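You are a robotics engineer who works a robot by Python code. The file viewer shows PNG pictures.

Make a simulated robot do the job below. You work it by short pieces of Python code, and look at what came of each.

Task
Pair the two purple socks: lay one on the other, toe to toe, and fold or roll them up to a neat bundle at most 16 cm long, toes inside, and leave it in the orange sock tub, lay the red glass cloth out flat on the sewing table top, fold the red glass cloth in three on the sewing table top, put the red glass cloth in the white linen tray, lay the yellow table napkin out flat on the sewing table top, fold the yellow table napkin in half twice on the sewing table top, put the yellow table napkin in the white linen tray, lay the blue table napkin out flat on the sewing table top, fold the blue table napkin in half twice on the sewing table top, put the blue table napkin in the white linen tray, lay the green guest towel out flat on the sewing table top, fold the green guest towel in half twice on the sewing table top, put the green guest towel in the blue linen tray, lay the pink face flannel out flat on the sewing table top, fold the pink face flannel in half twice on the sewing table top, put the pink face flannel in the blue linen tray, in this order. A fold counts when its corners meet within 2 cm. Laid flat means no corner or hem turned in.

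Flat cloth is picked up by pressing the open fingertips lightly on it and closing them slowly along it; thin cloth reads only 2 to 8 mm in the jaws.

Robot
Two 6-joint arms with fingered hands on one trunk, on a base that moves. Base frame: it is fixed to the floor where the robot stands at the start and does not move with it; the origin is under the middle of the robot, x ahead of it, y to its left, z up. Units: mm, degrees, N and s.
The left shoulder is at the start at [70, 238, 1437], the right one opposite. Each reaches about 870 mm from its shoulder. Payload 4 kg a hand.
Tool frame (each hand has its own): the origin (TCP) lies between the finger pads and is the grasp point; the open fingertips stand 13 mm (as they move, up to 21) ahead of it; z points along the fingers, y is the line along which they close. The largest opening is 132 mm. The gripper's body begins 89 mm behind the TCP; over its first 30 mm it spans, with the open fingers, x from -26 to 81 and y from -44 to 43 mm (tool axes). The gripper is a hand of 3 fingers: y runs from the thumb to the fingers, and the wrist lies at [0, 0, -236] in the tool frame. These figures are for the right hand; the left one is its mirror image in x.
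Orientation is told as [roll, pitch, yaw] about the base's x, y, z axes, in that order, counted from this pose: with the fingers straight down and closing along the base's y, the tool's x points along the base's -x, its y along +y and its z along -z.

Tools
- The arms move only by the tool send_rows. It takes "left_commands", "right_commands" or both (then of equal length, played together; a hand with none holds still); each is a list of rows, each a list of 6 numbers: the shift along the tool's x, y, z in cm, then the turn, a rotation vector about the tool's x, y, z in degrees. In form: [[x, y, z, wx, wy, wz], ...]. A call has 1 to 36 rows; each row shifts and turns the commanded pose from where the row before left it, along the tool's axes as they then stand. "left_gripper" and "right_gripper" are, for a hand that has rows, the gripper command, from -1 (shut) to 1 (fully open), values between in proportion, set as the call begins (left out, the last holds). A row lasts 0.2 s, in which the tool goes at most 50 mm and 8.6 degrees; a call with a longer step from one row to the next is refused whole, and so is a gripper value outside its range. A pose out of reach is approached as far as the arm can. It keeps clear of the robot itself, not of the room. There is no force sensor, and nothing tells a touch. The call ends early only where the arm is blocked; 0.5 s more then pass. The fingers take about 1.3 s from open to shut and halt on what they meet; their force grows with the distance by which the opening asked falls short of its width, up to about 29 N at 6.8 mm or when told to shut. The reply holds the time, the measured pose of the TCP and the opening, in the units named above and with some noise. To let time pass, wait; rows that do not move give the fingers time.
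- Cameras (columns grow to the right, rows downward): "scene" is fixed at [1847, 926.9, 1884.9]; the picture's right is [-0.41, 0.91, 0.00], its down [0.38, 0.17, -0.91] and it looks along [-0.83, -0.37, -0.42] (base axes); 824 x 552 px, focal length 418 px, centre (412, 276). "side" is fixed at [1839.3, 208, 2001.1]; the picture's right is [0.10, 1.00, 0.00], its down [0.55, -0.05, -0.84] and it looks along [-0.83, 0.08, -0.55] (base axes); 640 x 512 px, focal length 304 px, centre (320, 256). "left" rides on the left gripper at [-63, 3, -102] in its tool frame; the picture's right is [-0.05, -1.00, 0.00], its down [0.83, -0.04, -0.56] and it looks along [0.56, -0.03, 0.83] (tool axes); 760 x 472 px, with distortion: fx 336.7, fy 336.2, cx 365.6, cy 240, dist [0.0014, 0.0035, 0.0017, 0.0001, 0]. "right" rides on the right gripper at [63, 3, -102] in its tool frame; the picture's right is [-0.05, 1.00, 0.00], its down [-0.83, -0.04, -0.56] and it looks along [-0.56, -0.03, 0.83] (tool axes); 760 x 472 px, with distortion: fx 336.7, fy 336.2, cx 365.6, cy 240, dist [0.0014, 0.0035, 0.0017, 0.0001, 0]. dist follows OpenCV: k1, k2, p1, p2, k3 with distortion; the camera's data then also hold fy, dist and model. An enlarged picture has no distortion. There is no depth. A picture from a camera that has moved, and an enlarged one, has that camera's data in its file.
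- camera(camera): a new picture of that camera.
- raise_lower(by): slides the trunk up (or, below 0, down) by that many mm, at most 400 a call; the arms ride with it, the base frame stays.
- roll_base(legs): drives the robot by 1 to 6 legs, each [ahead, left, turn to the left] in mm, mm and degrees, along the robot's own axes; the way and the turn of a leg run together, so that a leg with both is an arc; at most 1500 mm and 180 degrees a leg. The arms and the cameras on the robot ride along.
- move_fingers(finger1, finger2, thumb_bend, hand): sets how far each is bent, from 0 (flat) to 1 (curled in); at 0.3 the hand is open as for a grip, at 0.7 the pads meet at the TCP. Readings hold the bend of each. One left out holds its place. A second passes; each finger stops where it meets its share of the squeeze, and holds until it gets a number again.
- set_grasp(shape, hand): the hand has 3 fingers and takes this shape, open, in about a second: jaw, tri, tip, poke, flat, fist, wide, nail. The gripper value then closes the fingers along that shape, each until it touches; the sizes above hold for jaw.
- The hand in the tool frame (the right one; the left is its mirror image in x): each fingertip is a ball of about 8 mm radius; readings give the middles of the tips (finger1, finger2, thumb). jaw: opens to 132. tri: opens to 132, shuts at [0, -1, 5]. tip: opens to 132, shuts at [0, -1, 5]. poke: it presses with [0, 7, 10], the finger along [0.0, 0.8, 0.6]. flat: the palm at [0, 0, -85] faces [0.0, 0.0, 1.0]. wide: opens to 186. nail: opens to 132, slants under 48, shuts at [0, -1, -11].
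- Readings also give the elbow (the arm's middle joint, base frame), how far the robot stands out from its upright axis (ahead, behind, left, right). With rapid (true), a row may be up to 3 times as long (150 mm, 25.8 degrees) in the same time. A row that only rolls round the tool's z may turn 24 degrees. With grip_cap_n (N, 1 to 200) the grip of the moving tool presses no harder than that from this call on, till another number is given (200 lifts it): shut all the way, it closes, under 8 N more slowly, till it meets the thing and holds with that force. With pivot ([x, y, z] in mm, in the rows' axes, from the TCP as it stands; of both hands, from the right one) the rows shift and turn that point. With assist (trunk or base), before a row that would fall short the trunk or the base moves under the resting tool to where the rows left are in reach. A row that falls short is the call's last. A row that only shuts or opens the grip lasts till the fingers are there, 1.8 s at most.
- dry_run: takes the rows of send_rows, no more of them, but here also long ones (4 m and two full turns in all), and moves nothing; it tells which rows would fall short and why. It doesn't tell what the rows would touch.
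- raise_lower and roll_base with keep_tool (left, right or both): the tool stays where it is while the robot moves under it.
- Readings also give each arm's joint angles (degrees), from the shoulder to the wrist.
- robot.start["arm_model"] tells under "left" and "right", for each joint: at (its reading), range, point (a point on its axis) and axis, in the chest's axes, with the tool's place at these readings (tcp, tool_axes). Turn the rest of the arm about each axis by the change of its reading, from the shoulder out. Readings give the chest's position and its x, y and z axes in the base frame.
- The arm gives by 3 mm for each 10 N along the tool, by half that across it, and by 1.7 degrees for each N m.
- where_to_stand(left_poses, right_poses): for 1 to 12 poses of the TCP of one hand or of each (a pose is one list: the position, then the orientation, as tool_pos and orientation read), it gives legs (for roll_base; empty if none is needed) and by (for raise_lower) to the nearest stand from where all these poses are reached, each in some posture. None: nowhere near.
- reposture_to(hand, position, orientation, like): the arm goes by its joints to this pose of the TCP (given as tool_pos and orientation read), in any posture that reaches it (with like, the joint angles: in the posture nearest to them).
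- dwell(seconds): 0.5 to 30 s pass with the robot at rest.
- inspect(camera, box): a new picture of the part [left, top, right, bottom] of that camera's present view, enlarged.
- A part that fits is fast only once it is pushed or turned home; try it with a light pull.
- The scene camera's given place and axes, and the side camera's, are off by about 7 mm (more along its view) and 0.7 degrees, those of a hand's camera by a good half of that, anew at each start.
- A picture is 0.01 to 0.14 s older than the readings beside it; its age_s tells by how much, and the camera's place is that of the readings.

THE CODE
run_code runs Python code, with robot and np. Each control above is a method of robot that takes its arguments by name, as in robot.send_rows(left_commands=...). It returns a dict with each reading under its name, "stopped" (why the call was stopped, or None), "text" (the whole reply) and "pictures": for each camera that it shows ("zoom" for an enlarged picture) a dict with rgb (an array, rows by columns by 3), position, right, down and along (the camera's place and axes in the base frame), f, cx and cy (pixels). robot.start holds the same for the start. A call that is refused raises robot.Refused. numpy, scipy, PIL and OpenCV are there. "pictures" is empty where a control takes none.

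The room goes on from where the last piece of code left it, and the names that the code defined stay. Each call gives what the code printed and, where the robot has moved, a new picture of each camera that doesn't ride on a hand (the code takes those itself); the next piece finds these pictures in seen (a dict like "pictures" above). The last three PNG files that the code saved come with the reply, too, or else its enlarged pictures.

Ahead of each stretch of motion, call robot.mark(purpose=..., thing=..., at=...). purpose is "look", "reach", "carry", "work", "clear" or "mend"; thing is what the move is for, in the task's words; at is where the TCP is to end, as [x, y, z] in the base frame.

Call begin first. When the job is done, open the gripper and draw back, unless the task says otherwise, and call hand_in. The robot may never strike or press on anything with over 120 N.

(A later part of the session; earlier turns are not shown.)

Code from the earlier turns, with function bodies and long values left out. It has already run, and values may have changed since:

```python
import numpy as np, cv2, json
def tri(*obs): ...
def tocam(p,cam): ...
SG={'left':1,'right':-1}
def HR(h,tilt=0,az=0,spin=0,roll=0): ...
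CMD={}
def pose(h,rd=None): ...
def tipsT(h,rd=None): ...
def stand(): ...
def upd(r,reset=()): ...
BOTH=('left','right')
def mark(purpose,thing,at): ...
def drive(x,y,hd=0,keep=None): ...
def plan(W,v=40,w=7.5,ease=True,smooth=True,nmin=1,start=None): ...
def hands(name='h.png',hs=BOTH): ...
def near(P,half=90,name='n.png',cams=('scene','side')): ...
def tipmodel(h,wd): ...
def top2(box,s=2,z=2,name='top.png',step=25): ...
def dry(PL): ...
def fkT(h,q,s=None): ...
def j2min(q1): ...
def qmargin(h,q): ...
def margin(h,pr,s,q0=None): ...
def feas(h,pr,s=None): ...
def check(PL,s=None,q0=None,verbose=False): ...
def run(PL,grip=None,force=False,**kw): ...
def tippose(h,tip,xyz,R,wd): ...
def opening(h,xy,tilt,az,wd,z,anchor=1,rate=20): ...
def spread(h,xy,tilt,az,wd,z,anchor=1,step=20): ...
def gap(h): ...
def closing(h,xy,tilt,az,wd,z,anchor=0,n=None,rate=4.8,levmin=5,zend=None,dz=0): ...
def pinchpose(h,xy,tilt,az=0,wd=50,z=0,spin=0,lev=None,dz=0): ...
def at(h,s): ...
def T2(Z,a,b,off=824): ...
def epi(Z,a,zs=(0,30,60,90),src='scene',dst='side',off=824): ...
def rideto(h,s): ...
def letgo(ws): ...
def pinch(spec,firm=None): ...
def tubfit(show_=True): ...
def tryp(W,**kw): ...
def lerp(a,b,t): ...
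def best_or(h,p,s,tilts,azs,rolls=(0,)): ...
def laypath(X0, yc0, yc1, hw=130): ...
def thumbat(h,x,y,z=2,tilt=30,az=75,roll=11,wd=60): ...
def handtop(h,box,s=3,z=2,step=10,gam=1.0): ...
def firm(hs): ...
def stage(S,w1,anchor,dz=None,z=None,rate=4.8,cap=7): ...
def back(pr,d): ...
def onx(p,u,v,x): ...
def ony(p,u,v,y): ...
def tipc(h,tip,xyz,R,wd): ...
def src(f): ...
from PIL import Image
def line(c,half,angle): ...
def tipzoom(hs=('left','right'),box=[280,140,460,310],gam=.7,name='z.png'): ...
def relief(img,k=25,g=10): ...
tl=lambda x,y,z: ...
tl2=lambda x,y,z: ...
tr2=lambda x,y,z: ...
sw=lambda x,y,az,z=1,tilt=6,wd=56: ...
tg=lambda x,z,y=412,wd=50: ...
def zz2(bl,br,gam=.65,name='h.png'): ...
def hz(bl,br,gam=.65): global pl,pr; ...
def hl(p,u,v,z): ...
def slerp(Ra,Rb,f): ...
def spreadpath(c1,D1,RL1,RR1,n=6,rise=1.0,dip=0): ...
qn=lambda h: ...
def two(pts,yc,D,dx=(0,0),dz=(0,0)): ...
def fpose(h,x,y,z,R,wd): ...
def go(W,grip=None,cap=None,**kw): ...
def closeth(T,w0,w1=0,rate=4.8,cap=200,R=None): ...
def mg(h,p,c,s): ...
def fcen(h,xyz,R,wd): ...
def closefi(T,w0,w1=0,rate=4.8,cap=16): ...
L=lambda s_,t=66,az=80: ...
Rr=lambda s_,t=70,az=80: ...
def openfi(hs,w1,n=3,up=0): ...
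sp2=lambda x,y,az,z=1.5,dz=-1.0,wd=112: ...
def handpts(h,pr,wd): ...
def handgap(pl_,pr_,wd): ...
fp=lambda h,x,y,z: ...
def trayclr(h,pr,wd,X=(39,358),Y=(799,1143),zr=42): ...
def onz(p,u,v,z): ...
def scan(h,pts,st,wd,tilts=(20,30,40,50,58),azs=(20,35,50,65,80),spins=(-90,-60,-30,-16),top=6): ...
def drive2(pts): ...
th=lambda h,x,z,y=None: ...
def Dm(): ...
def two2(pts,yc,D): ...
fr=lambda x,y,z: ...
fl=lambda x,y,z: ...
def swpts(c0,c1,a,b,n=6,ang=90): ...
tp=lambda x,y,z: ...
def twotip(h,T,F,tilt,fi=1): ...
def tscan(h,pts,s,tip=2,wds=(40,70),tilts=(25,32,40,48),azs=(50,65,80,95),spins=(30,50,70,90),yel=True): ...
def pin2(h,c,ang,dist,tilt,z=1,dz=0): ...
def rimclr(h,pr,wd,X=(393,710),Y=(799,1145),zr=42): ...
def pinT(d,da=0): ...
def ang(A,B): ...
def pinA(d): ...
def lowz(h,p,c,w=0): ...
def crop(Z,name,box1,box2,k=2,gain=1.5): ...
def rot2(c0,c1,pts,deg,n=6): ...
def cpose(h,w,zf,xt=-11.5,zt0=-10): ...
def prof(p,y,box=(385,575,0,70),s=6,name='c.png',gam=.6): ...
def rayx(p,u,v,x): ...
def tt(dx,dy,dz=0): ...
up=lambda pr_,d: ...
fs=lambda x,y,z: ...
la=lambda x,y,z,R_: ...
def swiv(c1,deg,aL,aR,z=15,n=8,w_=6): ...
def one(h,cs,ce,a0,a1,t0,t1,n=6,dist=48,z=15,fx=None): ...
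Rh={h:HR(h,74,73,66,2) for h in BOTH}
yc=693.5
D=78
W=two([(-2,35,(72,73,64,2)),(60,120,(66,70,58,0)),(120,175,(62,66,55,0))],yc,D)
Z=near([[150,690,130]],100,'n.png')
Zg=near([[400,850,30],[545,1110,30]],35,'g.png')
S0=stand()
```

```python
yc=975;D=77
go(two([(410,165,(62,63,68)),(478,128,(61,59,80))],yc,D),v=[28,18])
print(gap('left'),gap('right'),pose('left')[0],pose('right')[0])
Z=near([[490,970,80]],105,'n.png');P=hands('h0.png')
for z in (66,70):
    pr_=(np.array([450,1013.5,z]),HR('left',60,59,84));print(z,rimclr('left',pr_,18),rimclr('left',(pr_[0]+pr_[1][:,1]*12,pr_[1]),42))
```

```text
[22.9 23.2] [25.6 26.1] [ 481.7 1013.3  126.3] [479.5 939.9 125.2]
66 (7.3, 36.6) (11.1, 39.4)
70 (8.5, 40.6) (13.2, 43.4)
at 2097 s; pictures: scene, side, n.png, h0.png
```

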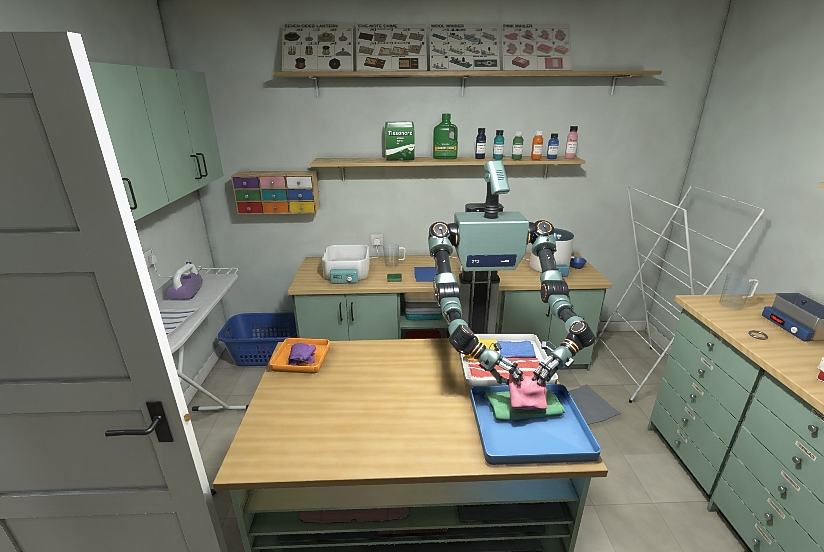

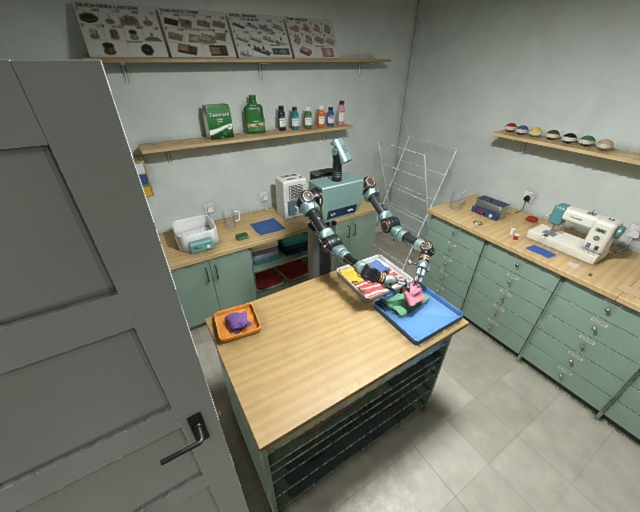

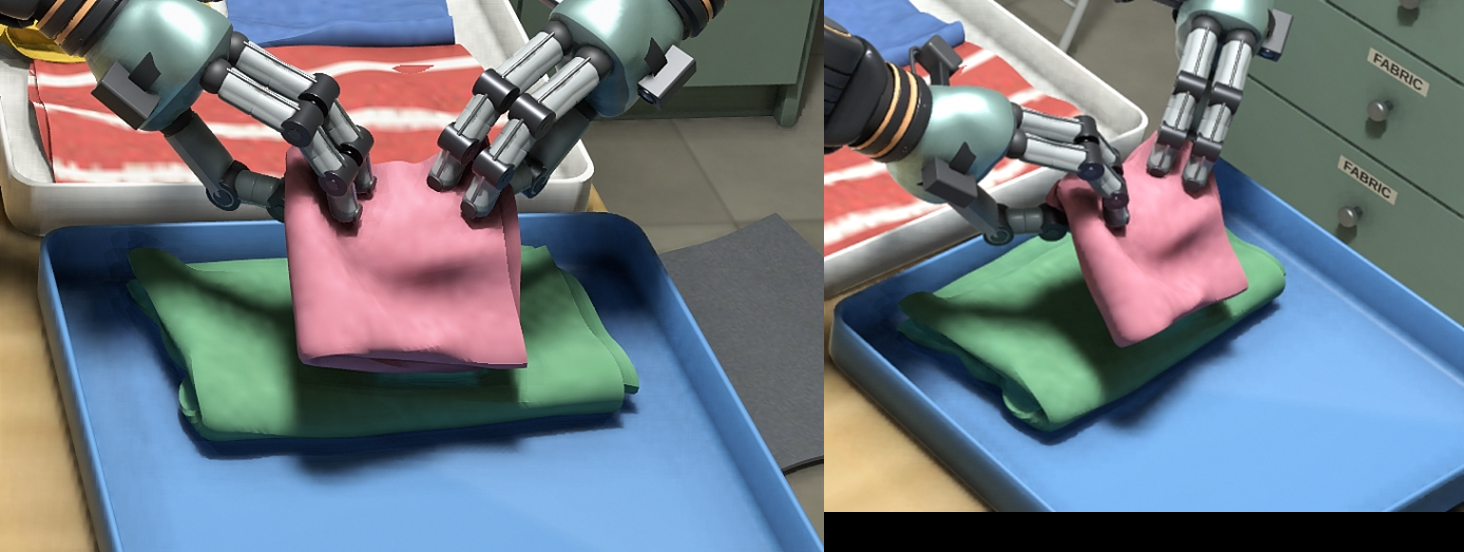

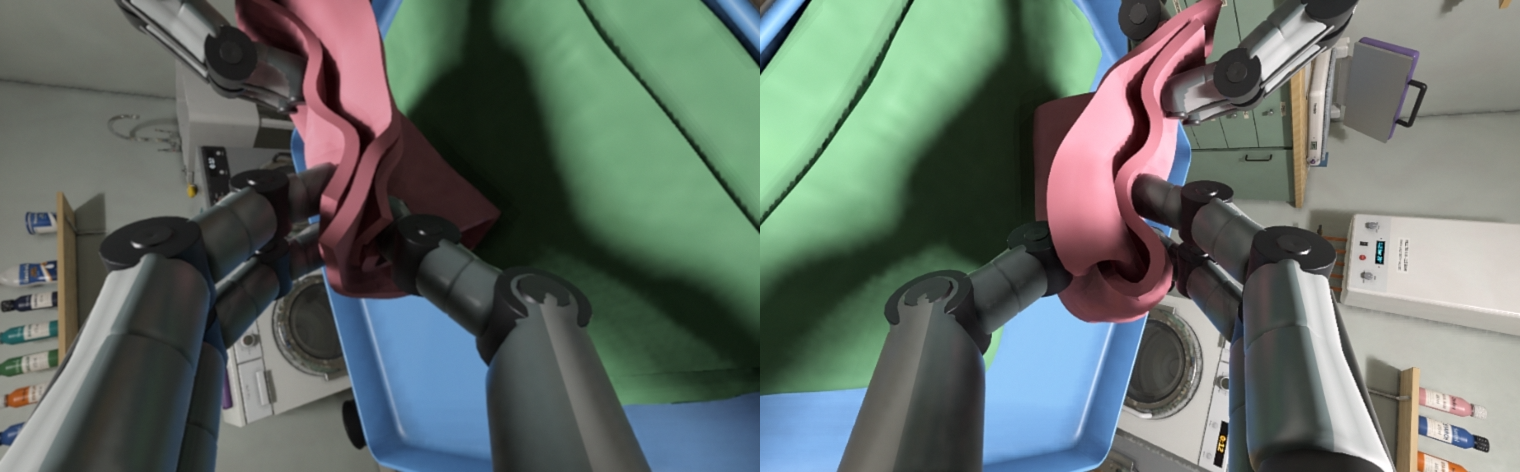

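```python
print('top farL',T2(Z,(525,365),(1247,288)),'farR',T2(Z,(301,360),(1122,346)))
print('low farL',[onz(P['left'],500,213,z).round() for z in (36,42,50)])
for tz in (419,350):
    s=(S0[0],S0[1],0,tz)
    print(tz,[(a,[mg('left',(x,1013,z),a,s) for x,z in ((505,128),(500,112),(478,88),(452,68))]) for a in ((61,59,80),(62,55,82),(64,52,84))])
```

```text
top farL (array([ 539.9, 1031.7,   62.4]), [0.3, 0.3]) farR (array([544. , 910.5,  73.6]), [0.6, 0.6])
low farL [array([ 488., 1005.,   36.]), array([ 484., 1007.,   42.]), array([ 478., 1009.,   50.])]
419 [((61, 59, 80), [-16, -16, 7, 18]), ((62, 55, 82), [5, 5, 15, 22]), ((64, 52, 84), [12, 12, 18, 24])]
350 [((61, 59, 80), [9, 11, 19, 26]), ((62, 55, 82), [16, 17, 23, 25]), ((64, 52, 84), [20, 21, 26, 21])]
at 2097 s; pictures: none, as the robot has not moved
```

```python
go(two([(482,160,(62,59,82))],yc,D),v=15)
upd(robot.raise_lower(by=-80,keep_tool='both'),BOTH)
for h in BOTH: CMD[h]=pose(h)
print(stand(),CMD['left'][0],CMD['right'][0])
go(two([(508,150,(64,58,84))],yc,D-1),v=12)
upd(robot.dwell(seconds=.5),BOTH)
print(gap('left'),gap('right'),pose('left')[0],pose('right')[0])
Z=near([[530,970,90]],100,'n.png');P=hands('h0.png')
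```

```text
(np.float64(-287.8520556125951), np.float64(978.1628157314117), 0.010000000000001563, np.float64(337.20000000000005)) [ 484.1 1014.3  159.3] [484.4 937.5 158. ]
[22.9 23.2] [25.6 26.1] [ 510.3 1013.4  150.2] [508.1 937.4 150.4]
at 2103 s; pictures: scene, side, n.png, h0.png
```

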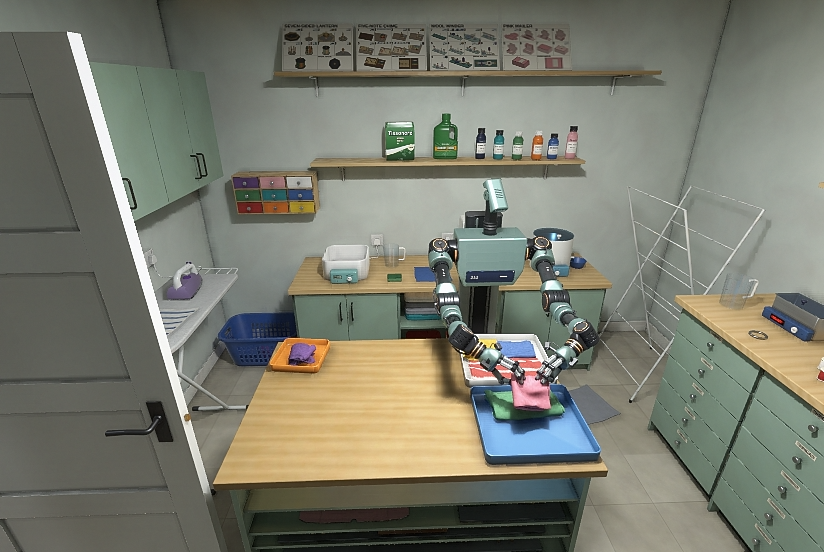

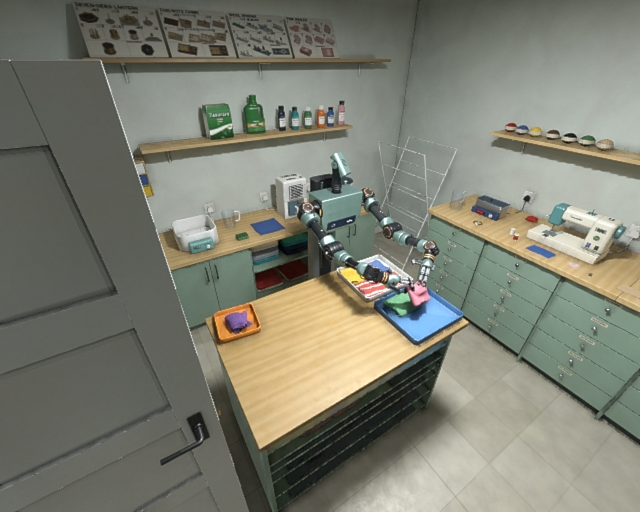

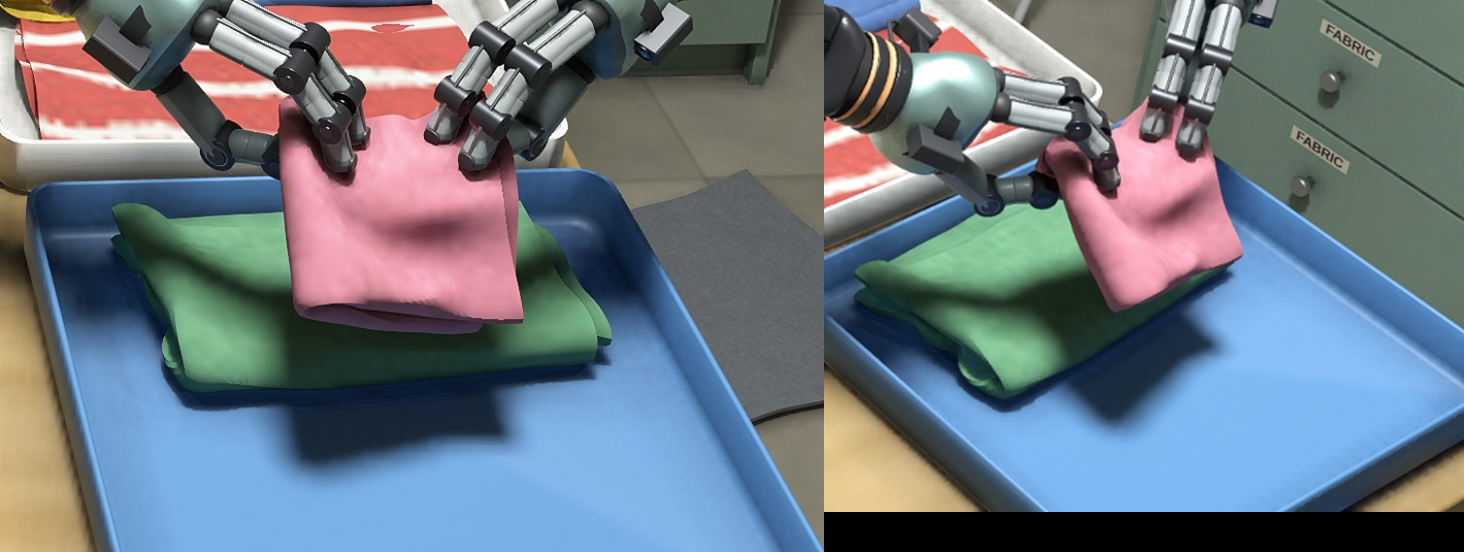

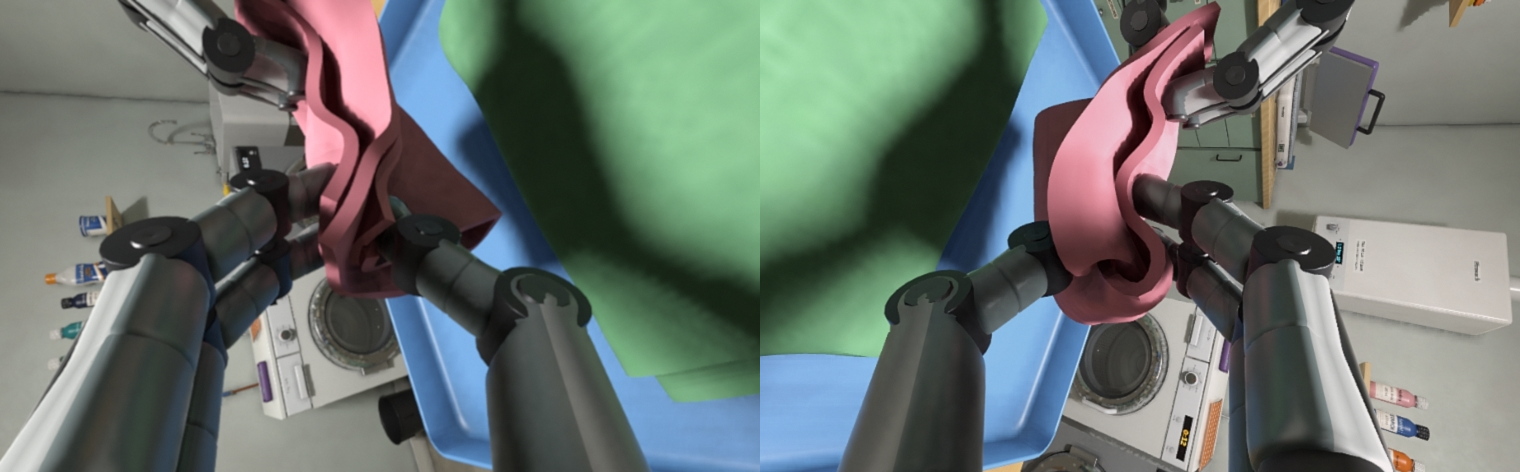

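```python
print(list(Z))
print('low farL',tri((P['left'],501,213),(Z['side'],480,330)),'top farL',T2(Z,(522,321),(1241,257)),'farR',T2(Z,(297,312),(1117,309)))
print('inner loop near',tri((P['right'],1047-760,200),(P['left'],380,5)))
for x in (520,530,540):
    print(x,[mg('left',(x,1013,z),a,stand()) for z,a in ((135,(64,58,84)),(135,(64,54,84)),(135,(66,52,88)))])
```

```text
['scene', 'side']
low farL (array([ 586.3, 1019.7,   34.6]), [43.4, 43.4]) top farL (array([ 570. , 1029.6,   86.7]), [0.6, 0.6]) farR (array([574. , 908.4, 101.9]), [0.3, 0.3])
inner loop near (array([480.5, 936.1, 133.1]), [3.5, 3.5])
520 [5, 15, 18]
530 [-13, 8, 13]
540 [-23, -12, 3]
at 2103 s; pictures: none, as the robot has not moved
```

```python
print('low farL',tri((P['left'],501,213),(Z['scene'],480,330)))
print('green top samples',T2(Zg,(657,330),(1328,222)), [onz(P['left'],u,v,32).round() for u,v in ((480,130),(530,240),(600,330))])
```

```text
low farL (array([ 535.1, 1011.4,   54.2]), [11.2, 11.2])
green top samples (array([ 524.3, 1094.8,   30.1]), [0.5, 0.5]) [array([537., 940.,  32.]), array([ 538., 1016.,   32.]), array([ 525., 1070.,   32.])]
at 2103 s; pictures: none, as the robot has not moved
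```

```python
W=two([(526,138,(64,54,85)),(523,121,(64,54,85)),(500,106,(63,56,85)),(476,88,(62,58,85)),(453,68,(60,59,84))],yc,D-2)
PL=plan(W,v=[10,9,11,11,9]);rc=min(rimclr(h,p,18)[0] for h in BOTH for p in PL[h]);print(rc);assert rc>5
mark('carry','folded pink face flannel into the blue tray',W['left'][-1][0])
go(W,v=[10,9,11,11,9])
print(gap('left'),gap('right'),pose('left')[0],pose('right')[0],tipsT('left').round(0),tipsT('right').round(0))
Z=near([[480,970,50]],100,'n.png');P=hands('h0.png')
```

```text
10.7
[22.9 23.2] [25.6 26.1] [ 450.8 1012.7   67.4] [451.2 938.7  67.7] [[ 447.  997.   78.]
 [ 468. 1011.   76.]
 [ 450. 1013.   57.]] [[448. 952.  78.]
 [468. 941.  75.]
 [448. 936.  55.]]
at 2106 s; pictures: scene, side, n.png, h0.png
```

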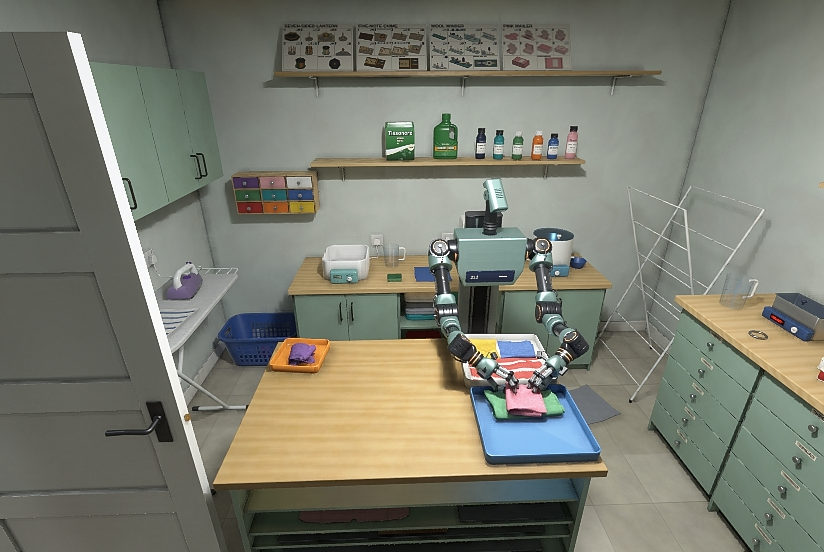

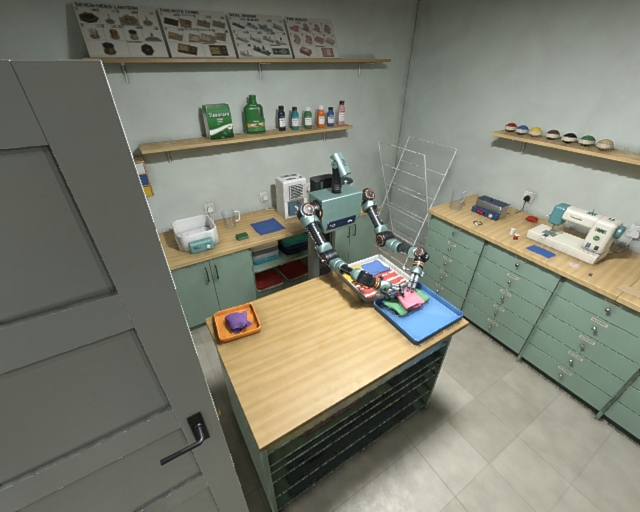

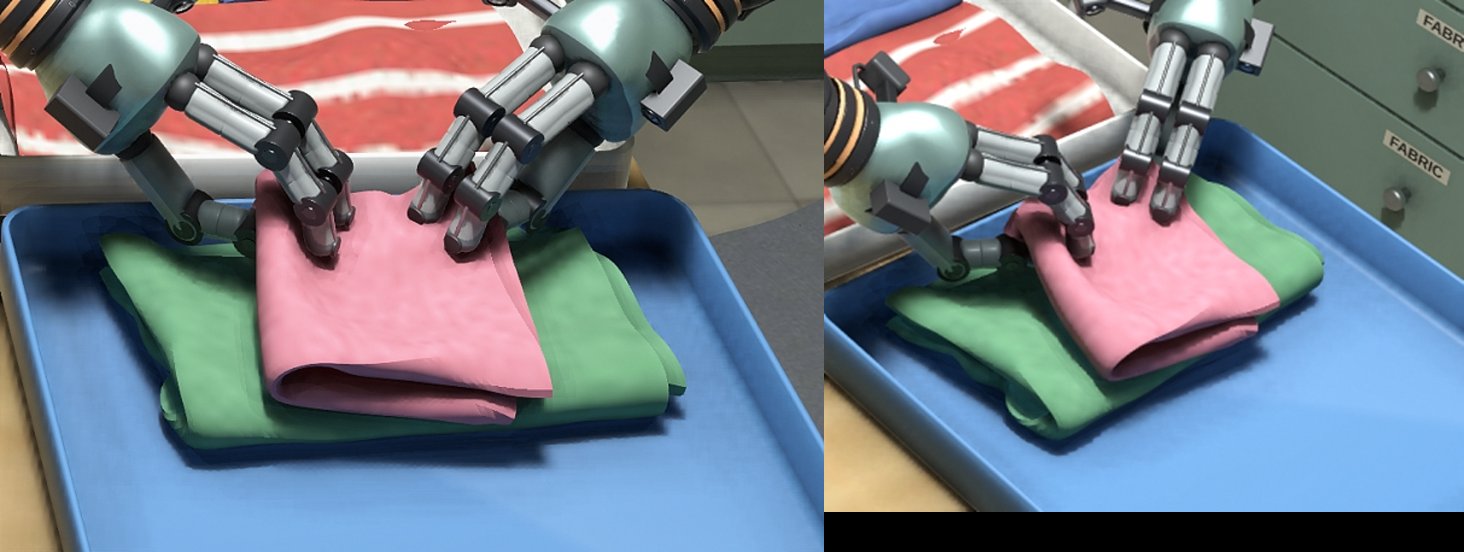

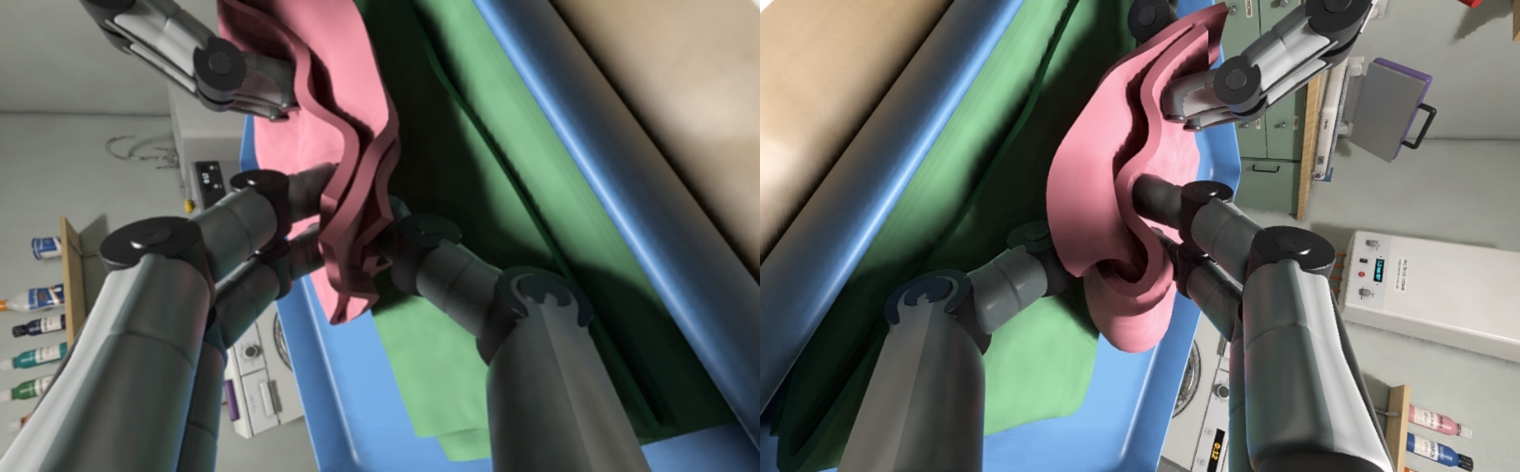

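```python
W=two([(451,62,(59,60,85))],yc,D-2);print([rimclr(h,W[h][0],18) for h in BOTH]);assert min(rimclr(h,W[h][0],18)[0] for h in BOTH)>3
go(W,v=6)
mark('clear','folded pink face flannel',[430,1075,120])
openfi(BOTH,44,n=4)
print(tipsT('left').round(0),tipsT('right').round(0))
W={}
for h in BOTH:
    p,R=CMD[h];s=SG[h]
    W[h]=[(p+[0,s*20,0],R),(p+[0,s*44,2],R),(p+[-8,s*58,30],R)]
PL=plan(W,v=[8,10,16]);rc=min(rimclr(h,p,44)[0] for h in BOTH for p in PL[h]);print(rc);assert rc>3
go(W,v=[8,10,16])
upd(robot.dwell(seconds=1),BOTH)
Z=near([[475,970,50]],100,'n.png');P=hands('h0.png')
```

```text
[(9.0, 33.6), (9.0, 33.6)]
[[ 445.  994.   78.]
 [ 465. 1008.   75.]
 [ 435. 1025.   29.]] [[447. 957.  76.]
 [466. 944.  73.]
 [437. 926.  26.]]
-4.6
Traceback (most recent call last):
  File "code807", line 10, in <module>
    PL=plan(W,v=[8,10,16]);rc=min(rimclr(h,p,44)[0] for h in BOTH for p in PL[h]);print(rc);assert rc>3
                                                                                                   ^^^^
AssertionError
at 2108 s; pictures: scene, side
```

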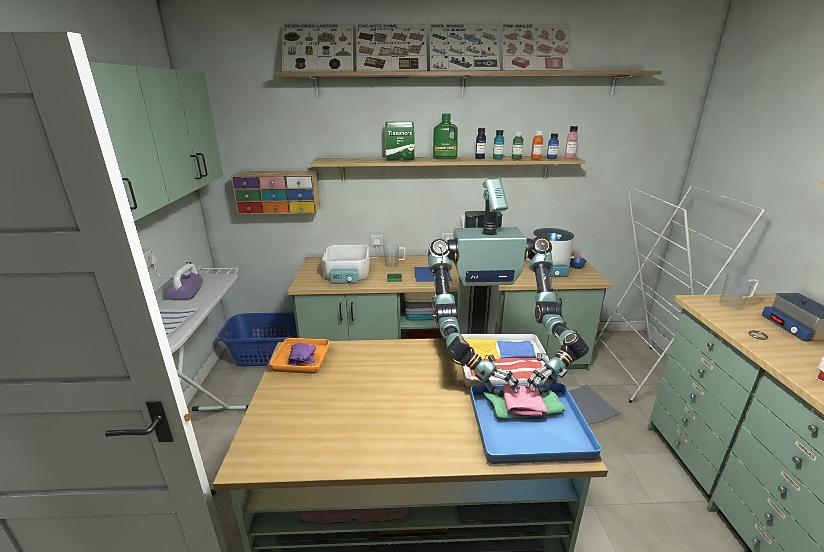

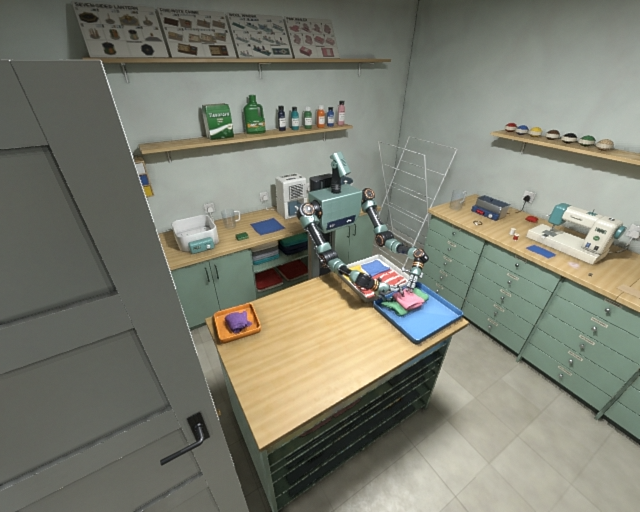

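```python
print([rimclr(h,pose(h),44) for h in BOTH],[(pose(h)[0]-CMD[h][0]).round(1) for h in BOTH])
Z=near([[470,970,40]],135,'n.png');P=hands('h0.png')
```

```text
[(-3.6, 15.2), (-2.6, 13.8)] [array([-1.8, -3.7,  7. ]), array([-0.8,  4.8,  4.5])]
at 2108 s; pictures: n.png, h0.png
```

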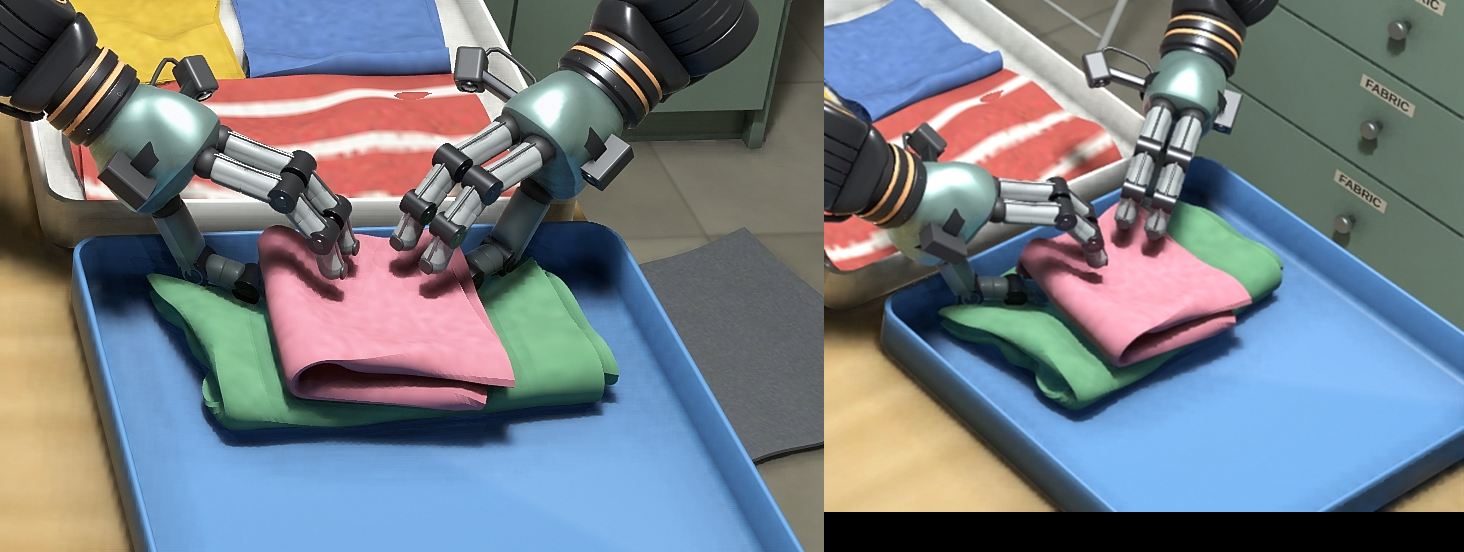

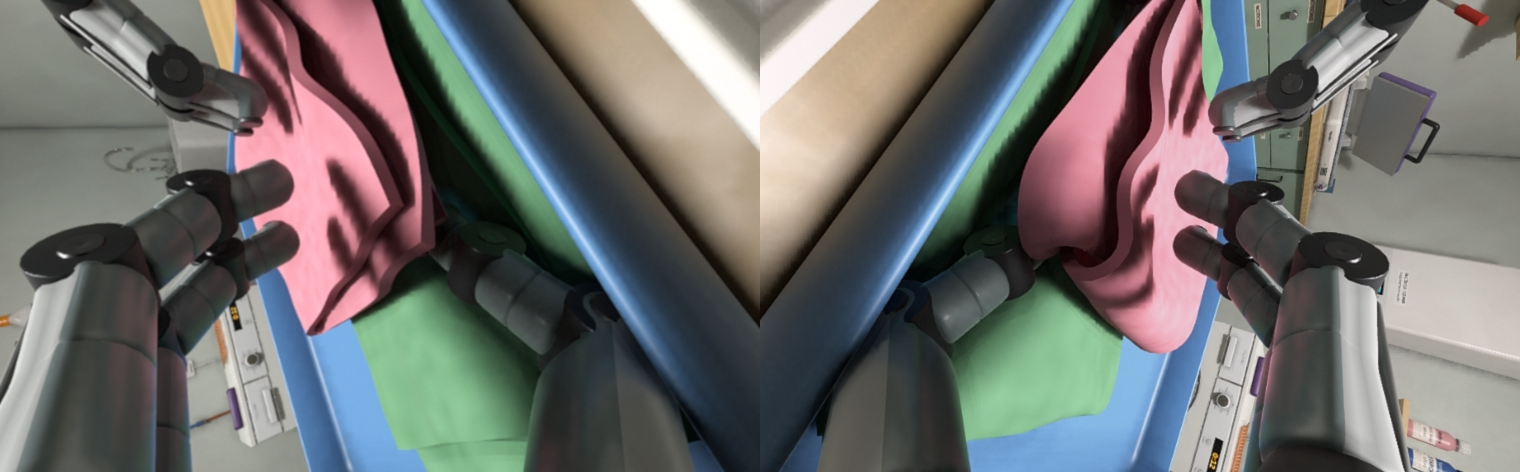

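```python
W={}
for h in BOTH:
    p,R=CMD[h];s=SG[h]
    W[h]=[(p+[2,-s*1,12],R),(p+[5,s*2,21],R),(p+[6,s*18,23],R),(p+[6,s*36,26],R),(p+[0,s*50,58],R)]
PL=plan(W,v=[7,7,8,10,16]);print([[round(rimclr(h,p,44)[0]) for p in PL[h]] for h in BOTH])
go(W,v=[7,7,8,10,16])
upd(robot.dwell(seconds=1),BOTH)
Z=near([[470,970,40]],135,'n.png');P=hands('h0.png');top2((350,770,740,1180),2,40,'t.png',25)
```

```text
[[-2, 0, 3, 6, 7, 7, 7, 8, 13, 24, 30], [-2, 0, 4, 6, 7, 8, 8, 8, 14, 25, 31]]
at 2112 s; pictures: scene, side, n.png, h0.png, t.png
```

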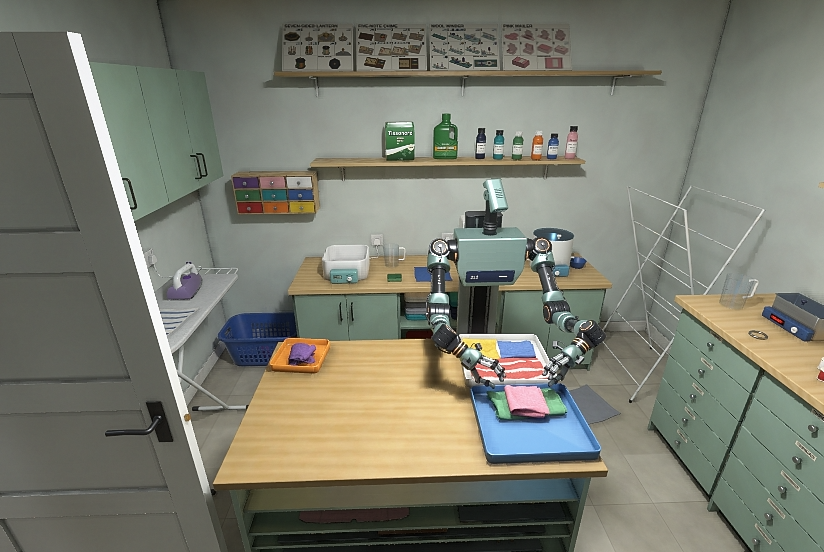

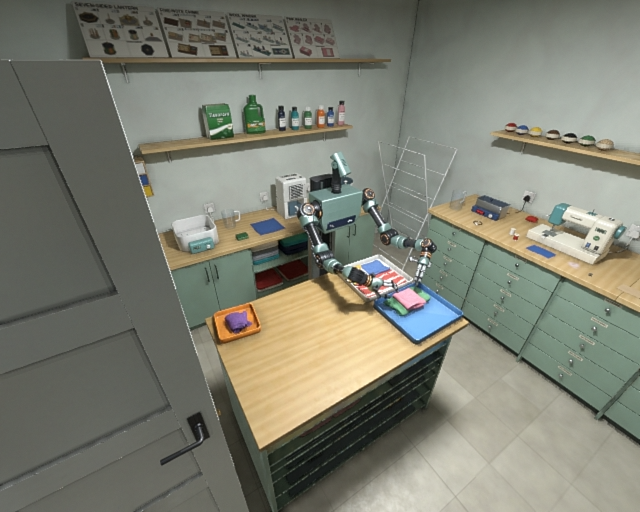

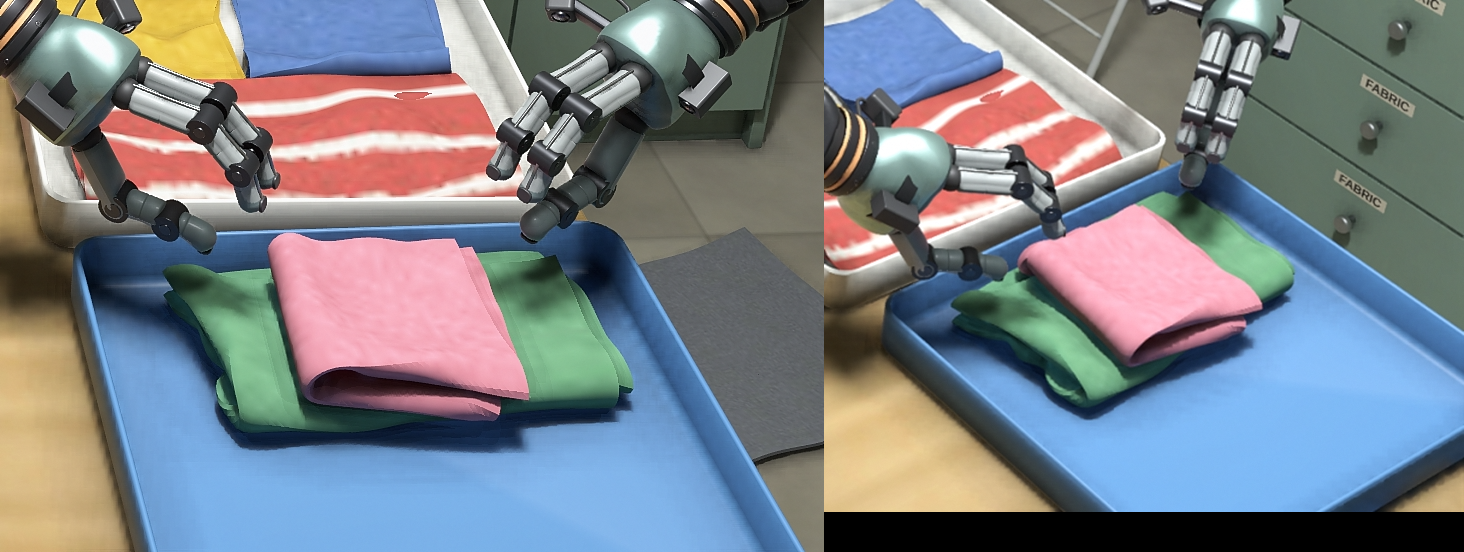

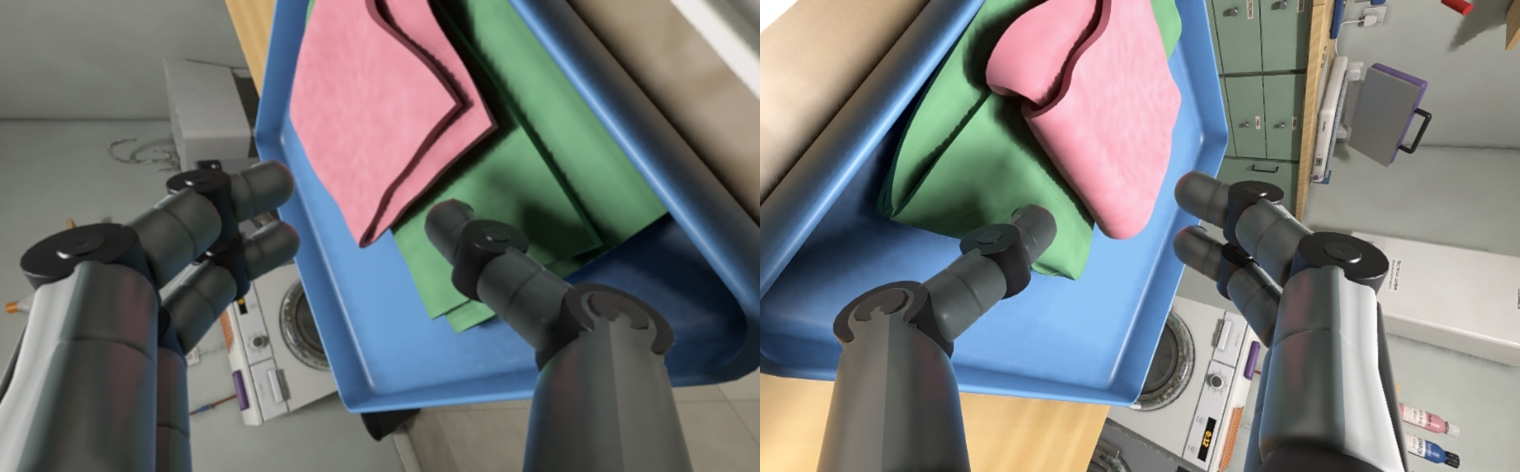

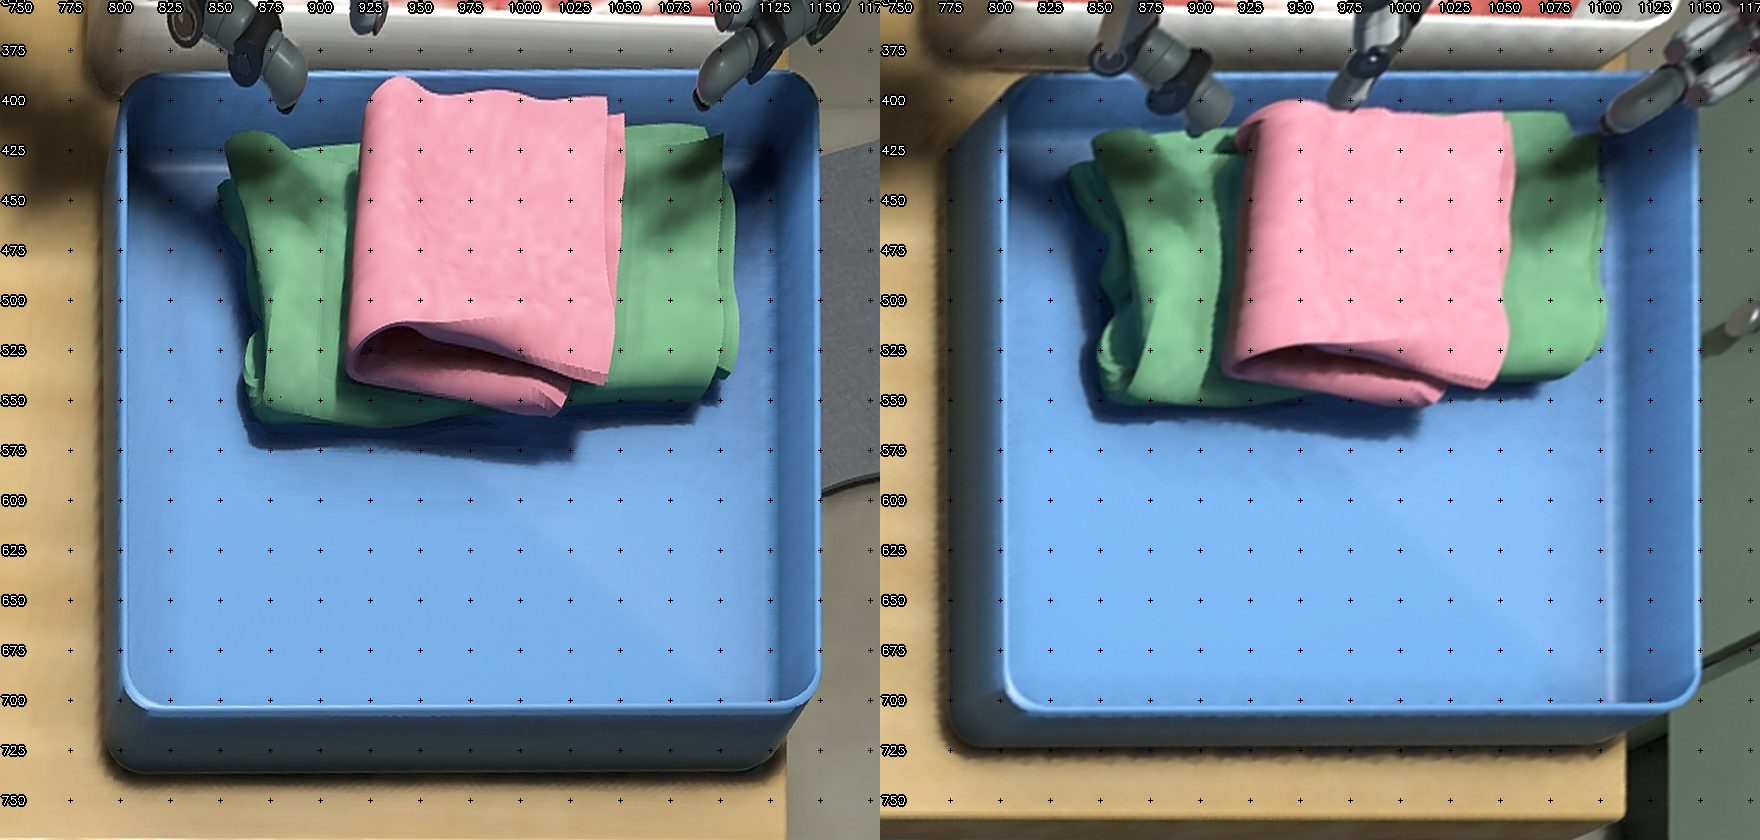

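```python
Zc=near([[415,1070,35]],45,'n.png')
a=tocam(robot.inspect(camera='left',box=(540,160,700,290))['pictures']['zoom'],'left');b=tocam(robot.inspect(camera='left',box=(420,60,540,160))['pictures']['zoom'],'left')
Image.fromarray(np.clip(255*(np.hstack([a['rgb'],b['rgb']])/255.)**.5,0,255).astype('uint8')).save('h.png');print(a['rgb'].shape)
```

```text
(473, 760, 3)
at 2112 s; pictures: n.png, h.png
```

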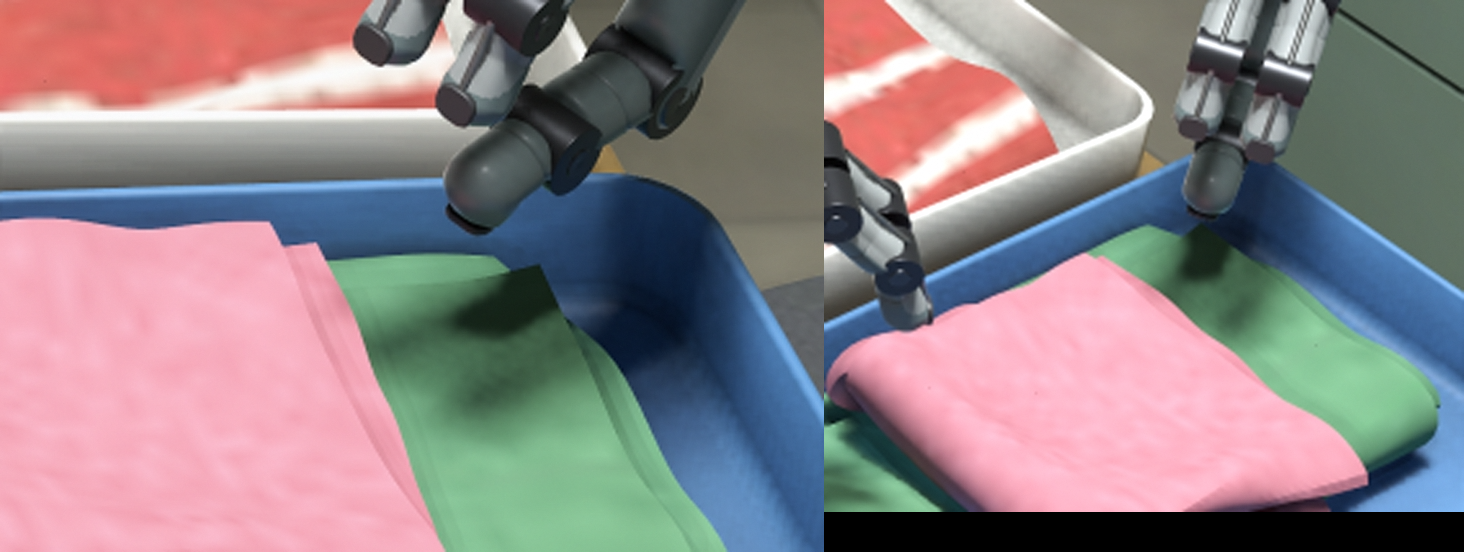

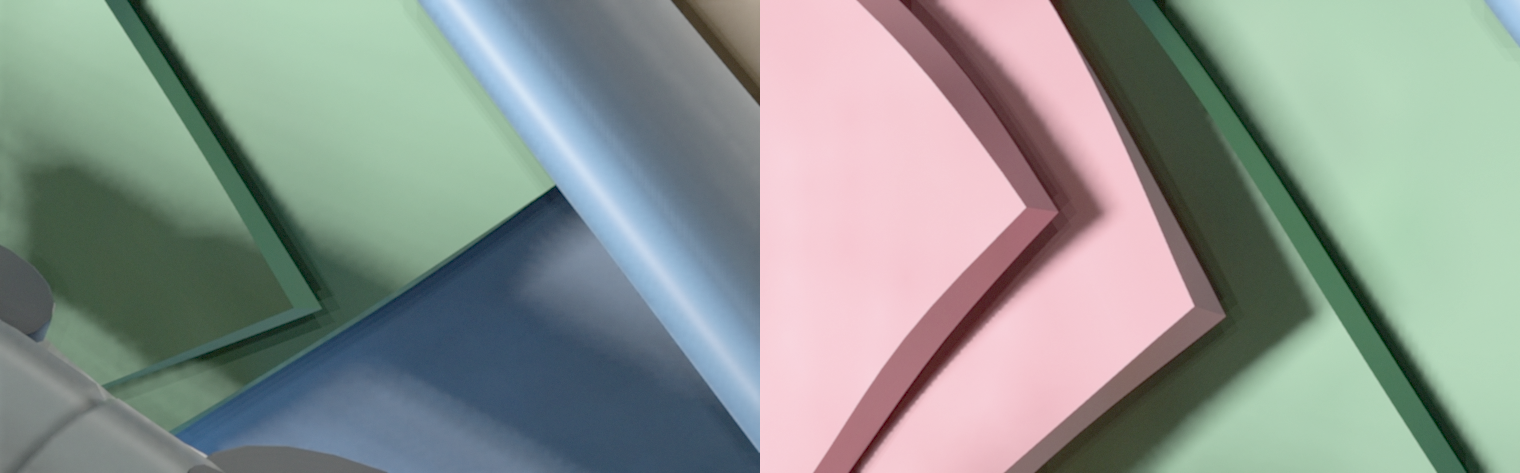

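```python
print('green c4',tri((a,293,305),(Zc['scene'],541,265),(Zc['side'],1203-824,222)))
print('green c3',T2(Zc,(494,255),(1146,225)),[onz(a,555,186,z).round() for z in (20,24,28)],[onz(a,330,330,z).round() for z in (20,24,28)])
print('pink c4',tri((b,1025-760,207),(Zc['scene'],270,222),(Zc['side'],1086-824,253)))
print('pink c3',tri((b,1195-760,306),(Zc['scene'],316,243)))
print('rim',[onz(a,u,v,42).round() for u,v in ((440,0),(600,220))],a['position'])
```

```text
green c4 (array([ 412.1, 1103. ,   35.5]), [2.8, 1.3, 1.7])
green c3 (array([ 390.9, 1102.2,   20.6]), [0.7, 0.7]) [array([ 394., 1100.,   20.]), array([ 392., 1100.,   24.]), array([ 391., 1101.,   28.])] [array([ 417., 1104.,   20.]), array([ 415., 1104.,   24.]), array([ 413., 1104.,   28.])]
pink c4 (array([ 417.1, 1034.6,   54.9]), [2.9, 1.3, 1.8])
pink c3 (array([ 413.4, 1047.2,   46.1]), [1.8, 1.8])
rim [array([ 385., 1085.,   42.]), array([ 385., 1105.,   42.])] [ 345.8 1106.8  158.3]
at 2112 s; pictures: none, as the robot has not moved
```

```python
BT={'X':(388,704),'Y':(801,1148)};S0=stand()
for a_ in ((47,48,-20),(45,56,-20),(42,60,-15),(45,66,-20),(40,52,-20)):
    R_=HR('left',*a_);m=tipmodel('left',10);rel=(R_@(m-m[1]).T).T.round()
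    print(a_,[rimclr('left',tippose('left',1,[x,1087,26],R_,10),10,**BT)[0] for x in (450,420,412)],[round(margin('left',tippose('left',1,[x,1087,z],R_,10),S0,qn('left'))) for x,z in ((450,50),(450,26),(420,26))],rel[0],rel[2])
c=tocam(robot.inspect(camera='left',box=(380,170,680,350))['pictures']['zoom'],'left')
prof(c,1104,(380,570,0,70),6,'c.png')
Zc=near([[470,1090,30]],80,'n.png')
```

```text
(47, 48, -20) [8.8, 8.8, 5.4] [25, 23, 15] [16. -6. 16.] [ -7. -24.  16.]
(45, 56, -20) [10.2, 9.0, 3.2] [29, 28, 21] [16. -9. 16.] [-10. -23.  15.]
(42, 60, -15) [14.2, 5.0, -0.7] [26, 24, 25] [ 14. -12.  16.] [-13. -23.  13.]
(45, 66, -20) [10.6, 6.1, 0.2] [22, 20, 28] [ 14. -11.  16.] [-14. -21.  15.]
(40, 52, -20) [13.4, 10.4, 4.3] [29, 28, 22] [17. -9. 14.] [ -7. -25.  14.]
at 2112 s; pictures: c.png, n.png
```

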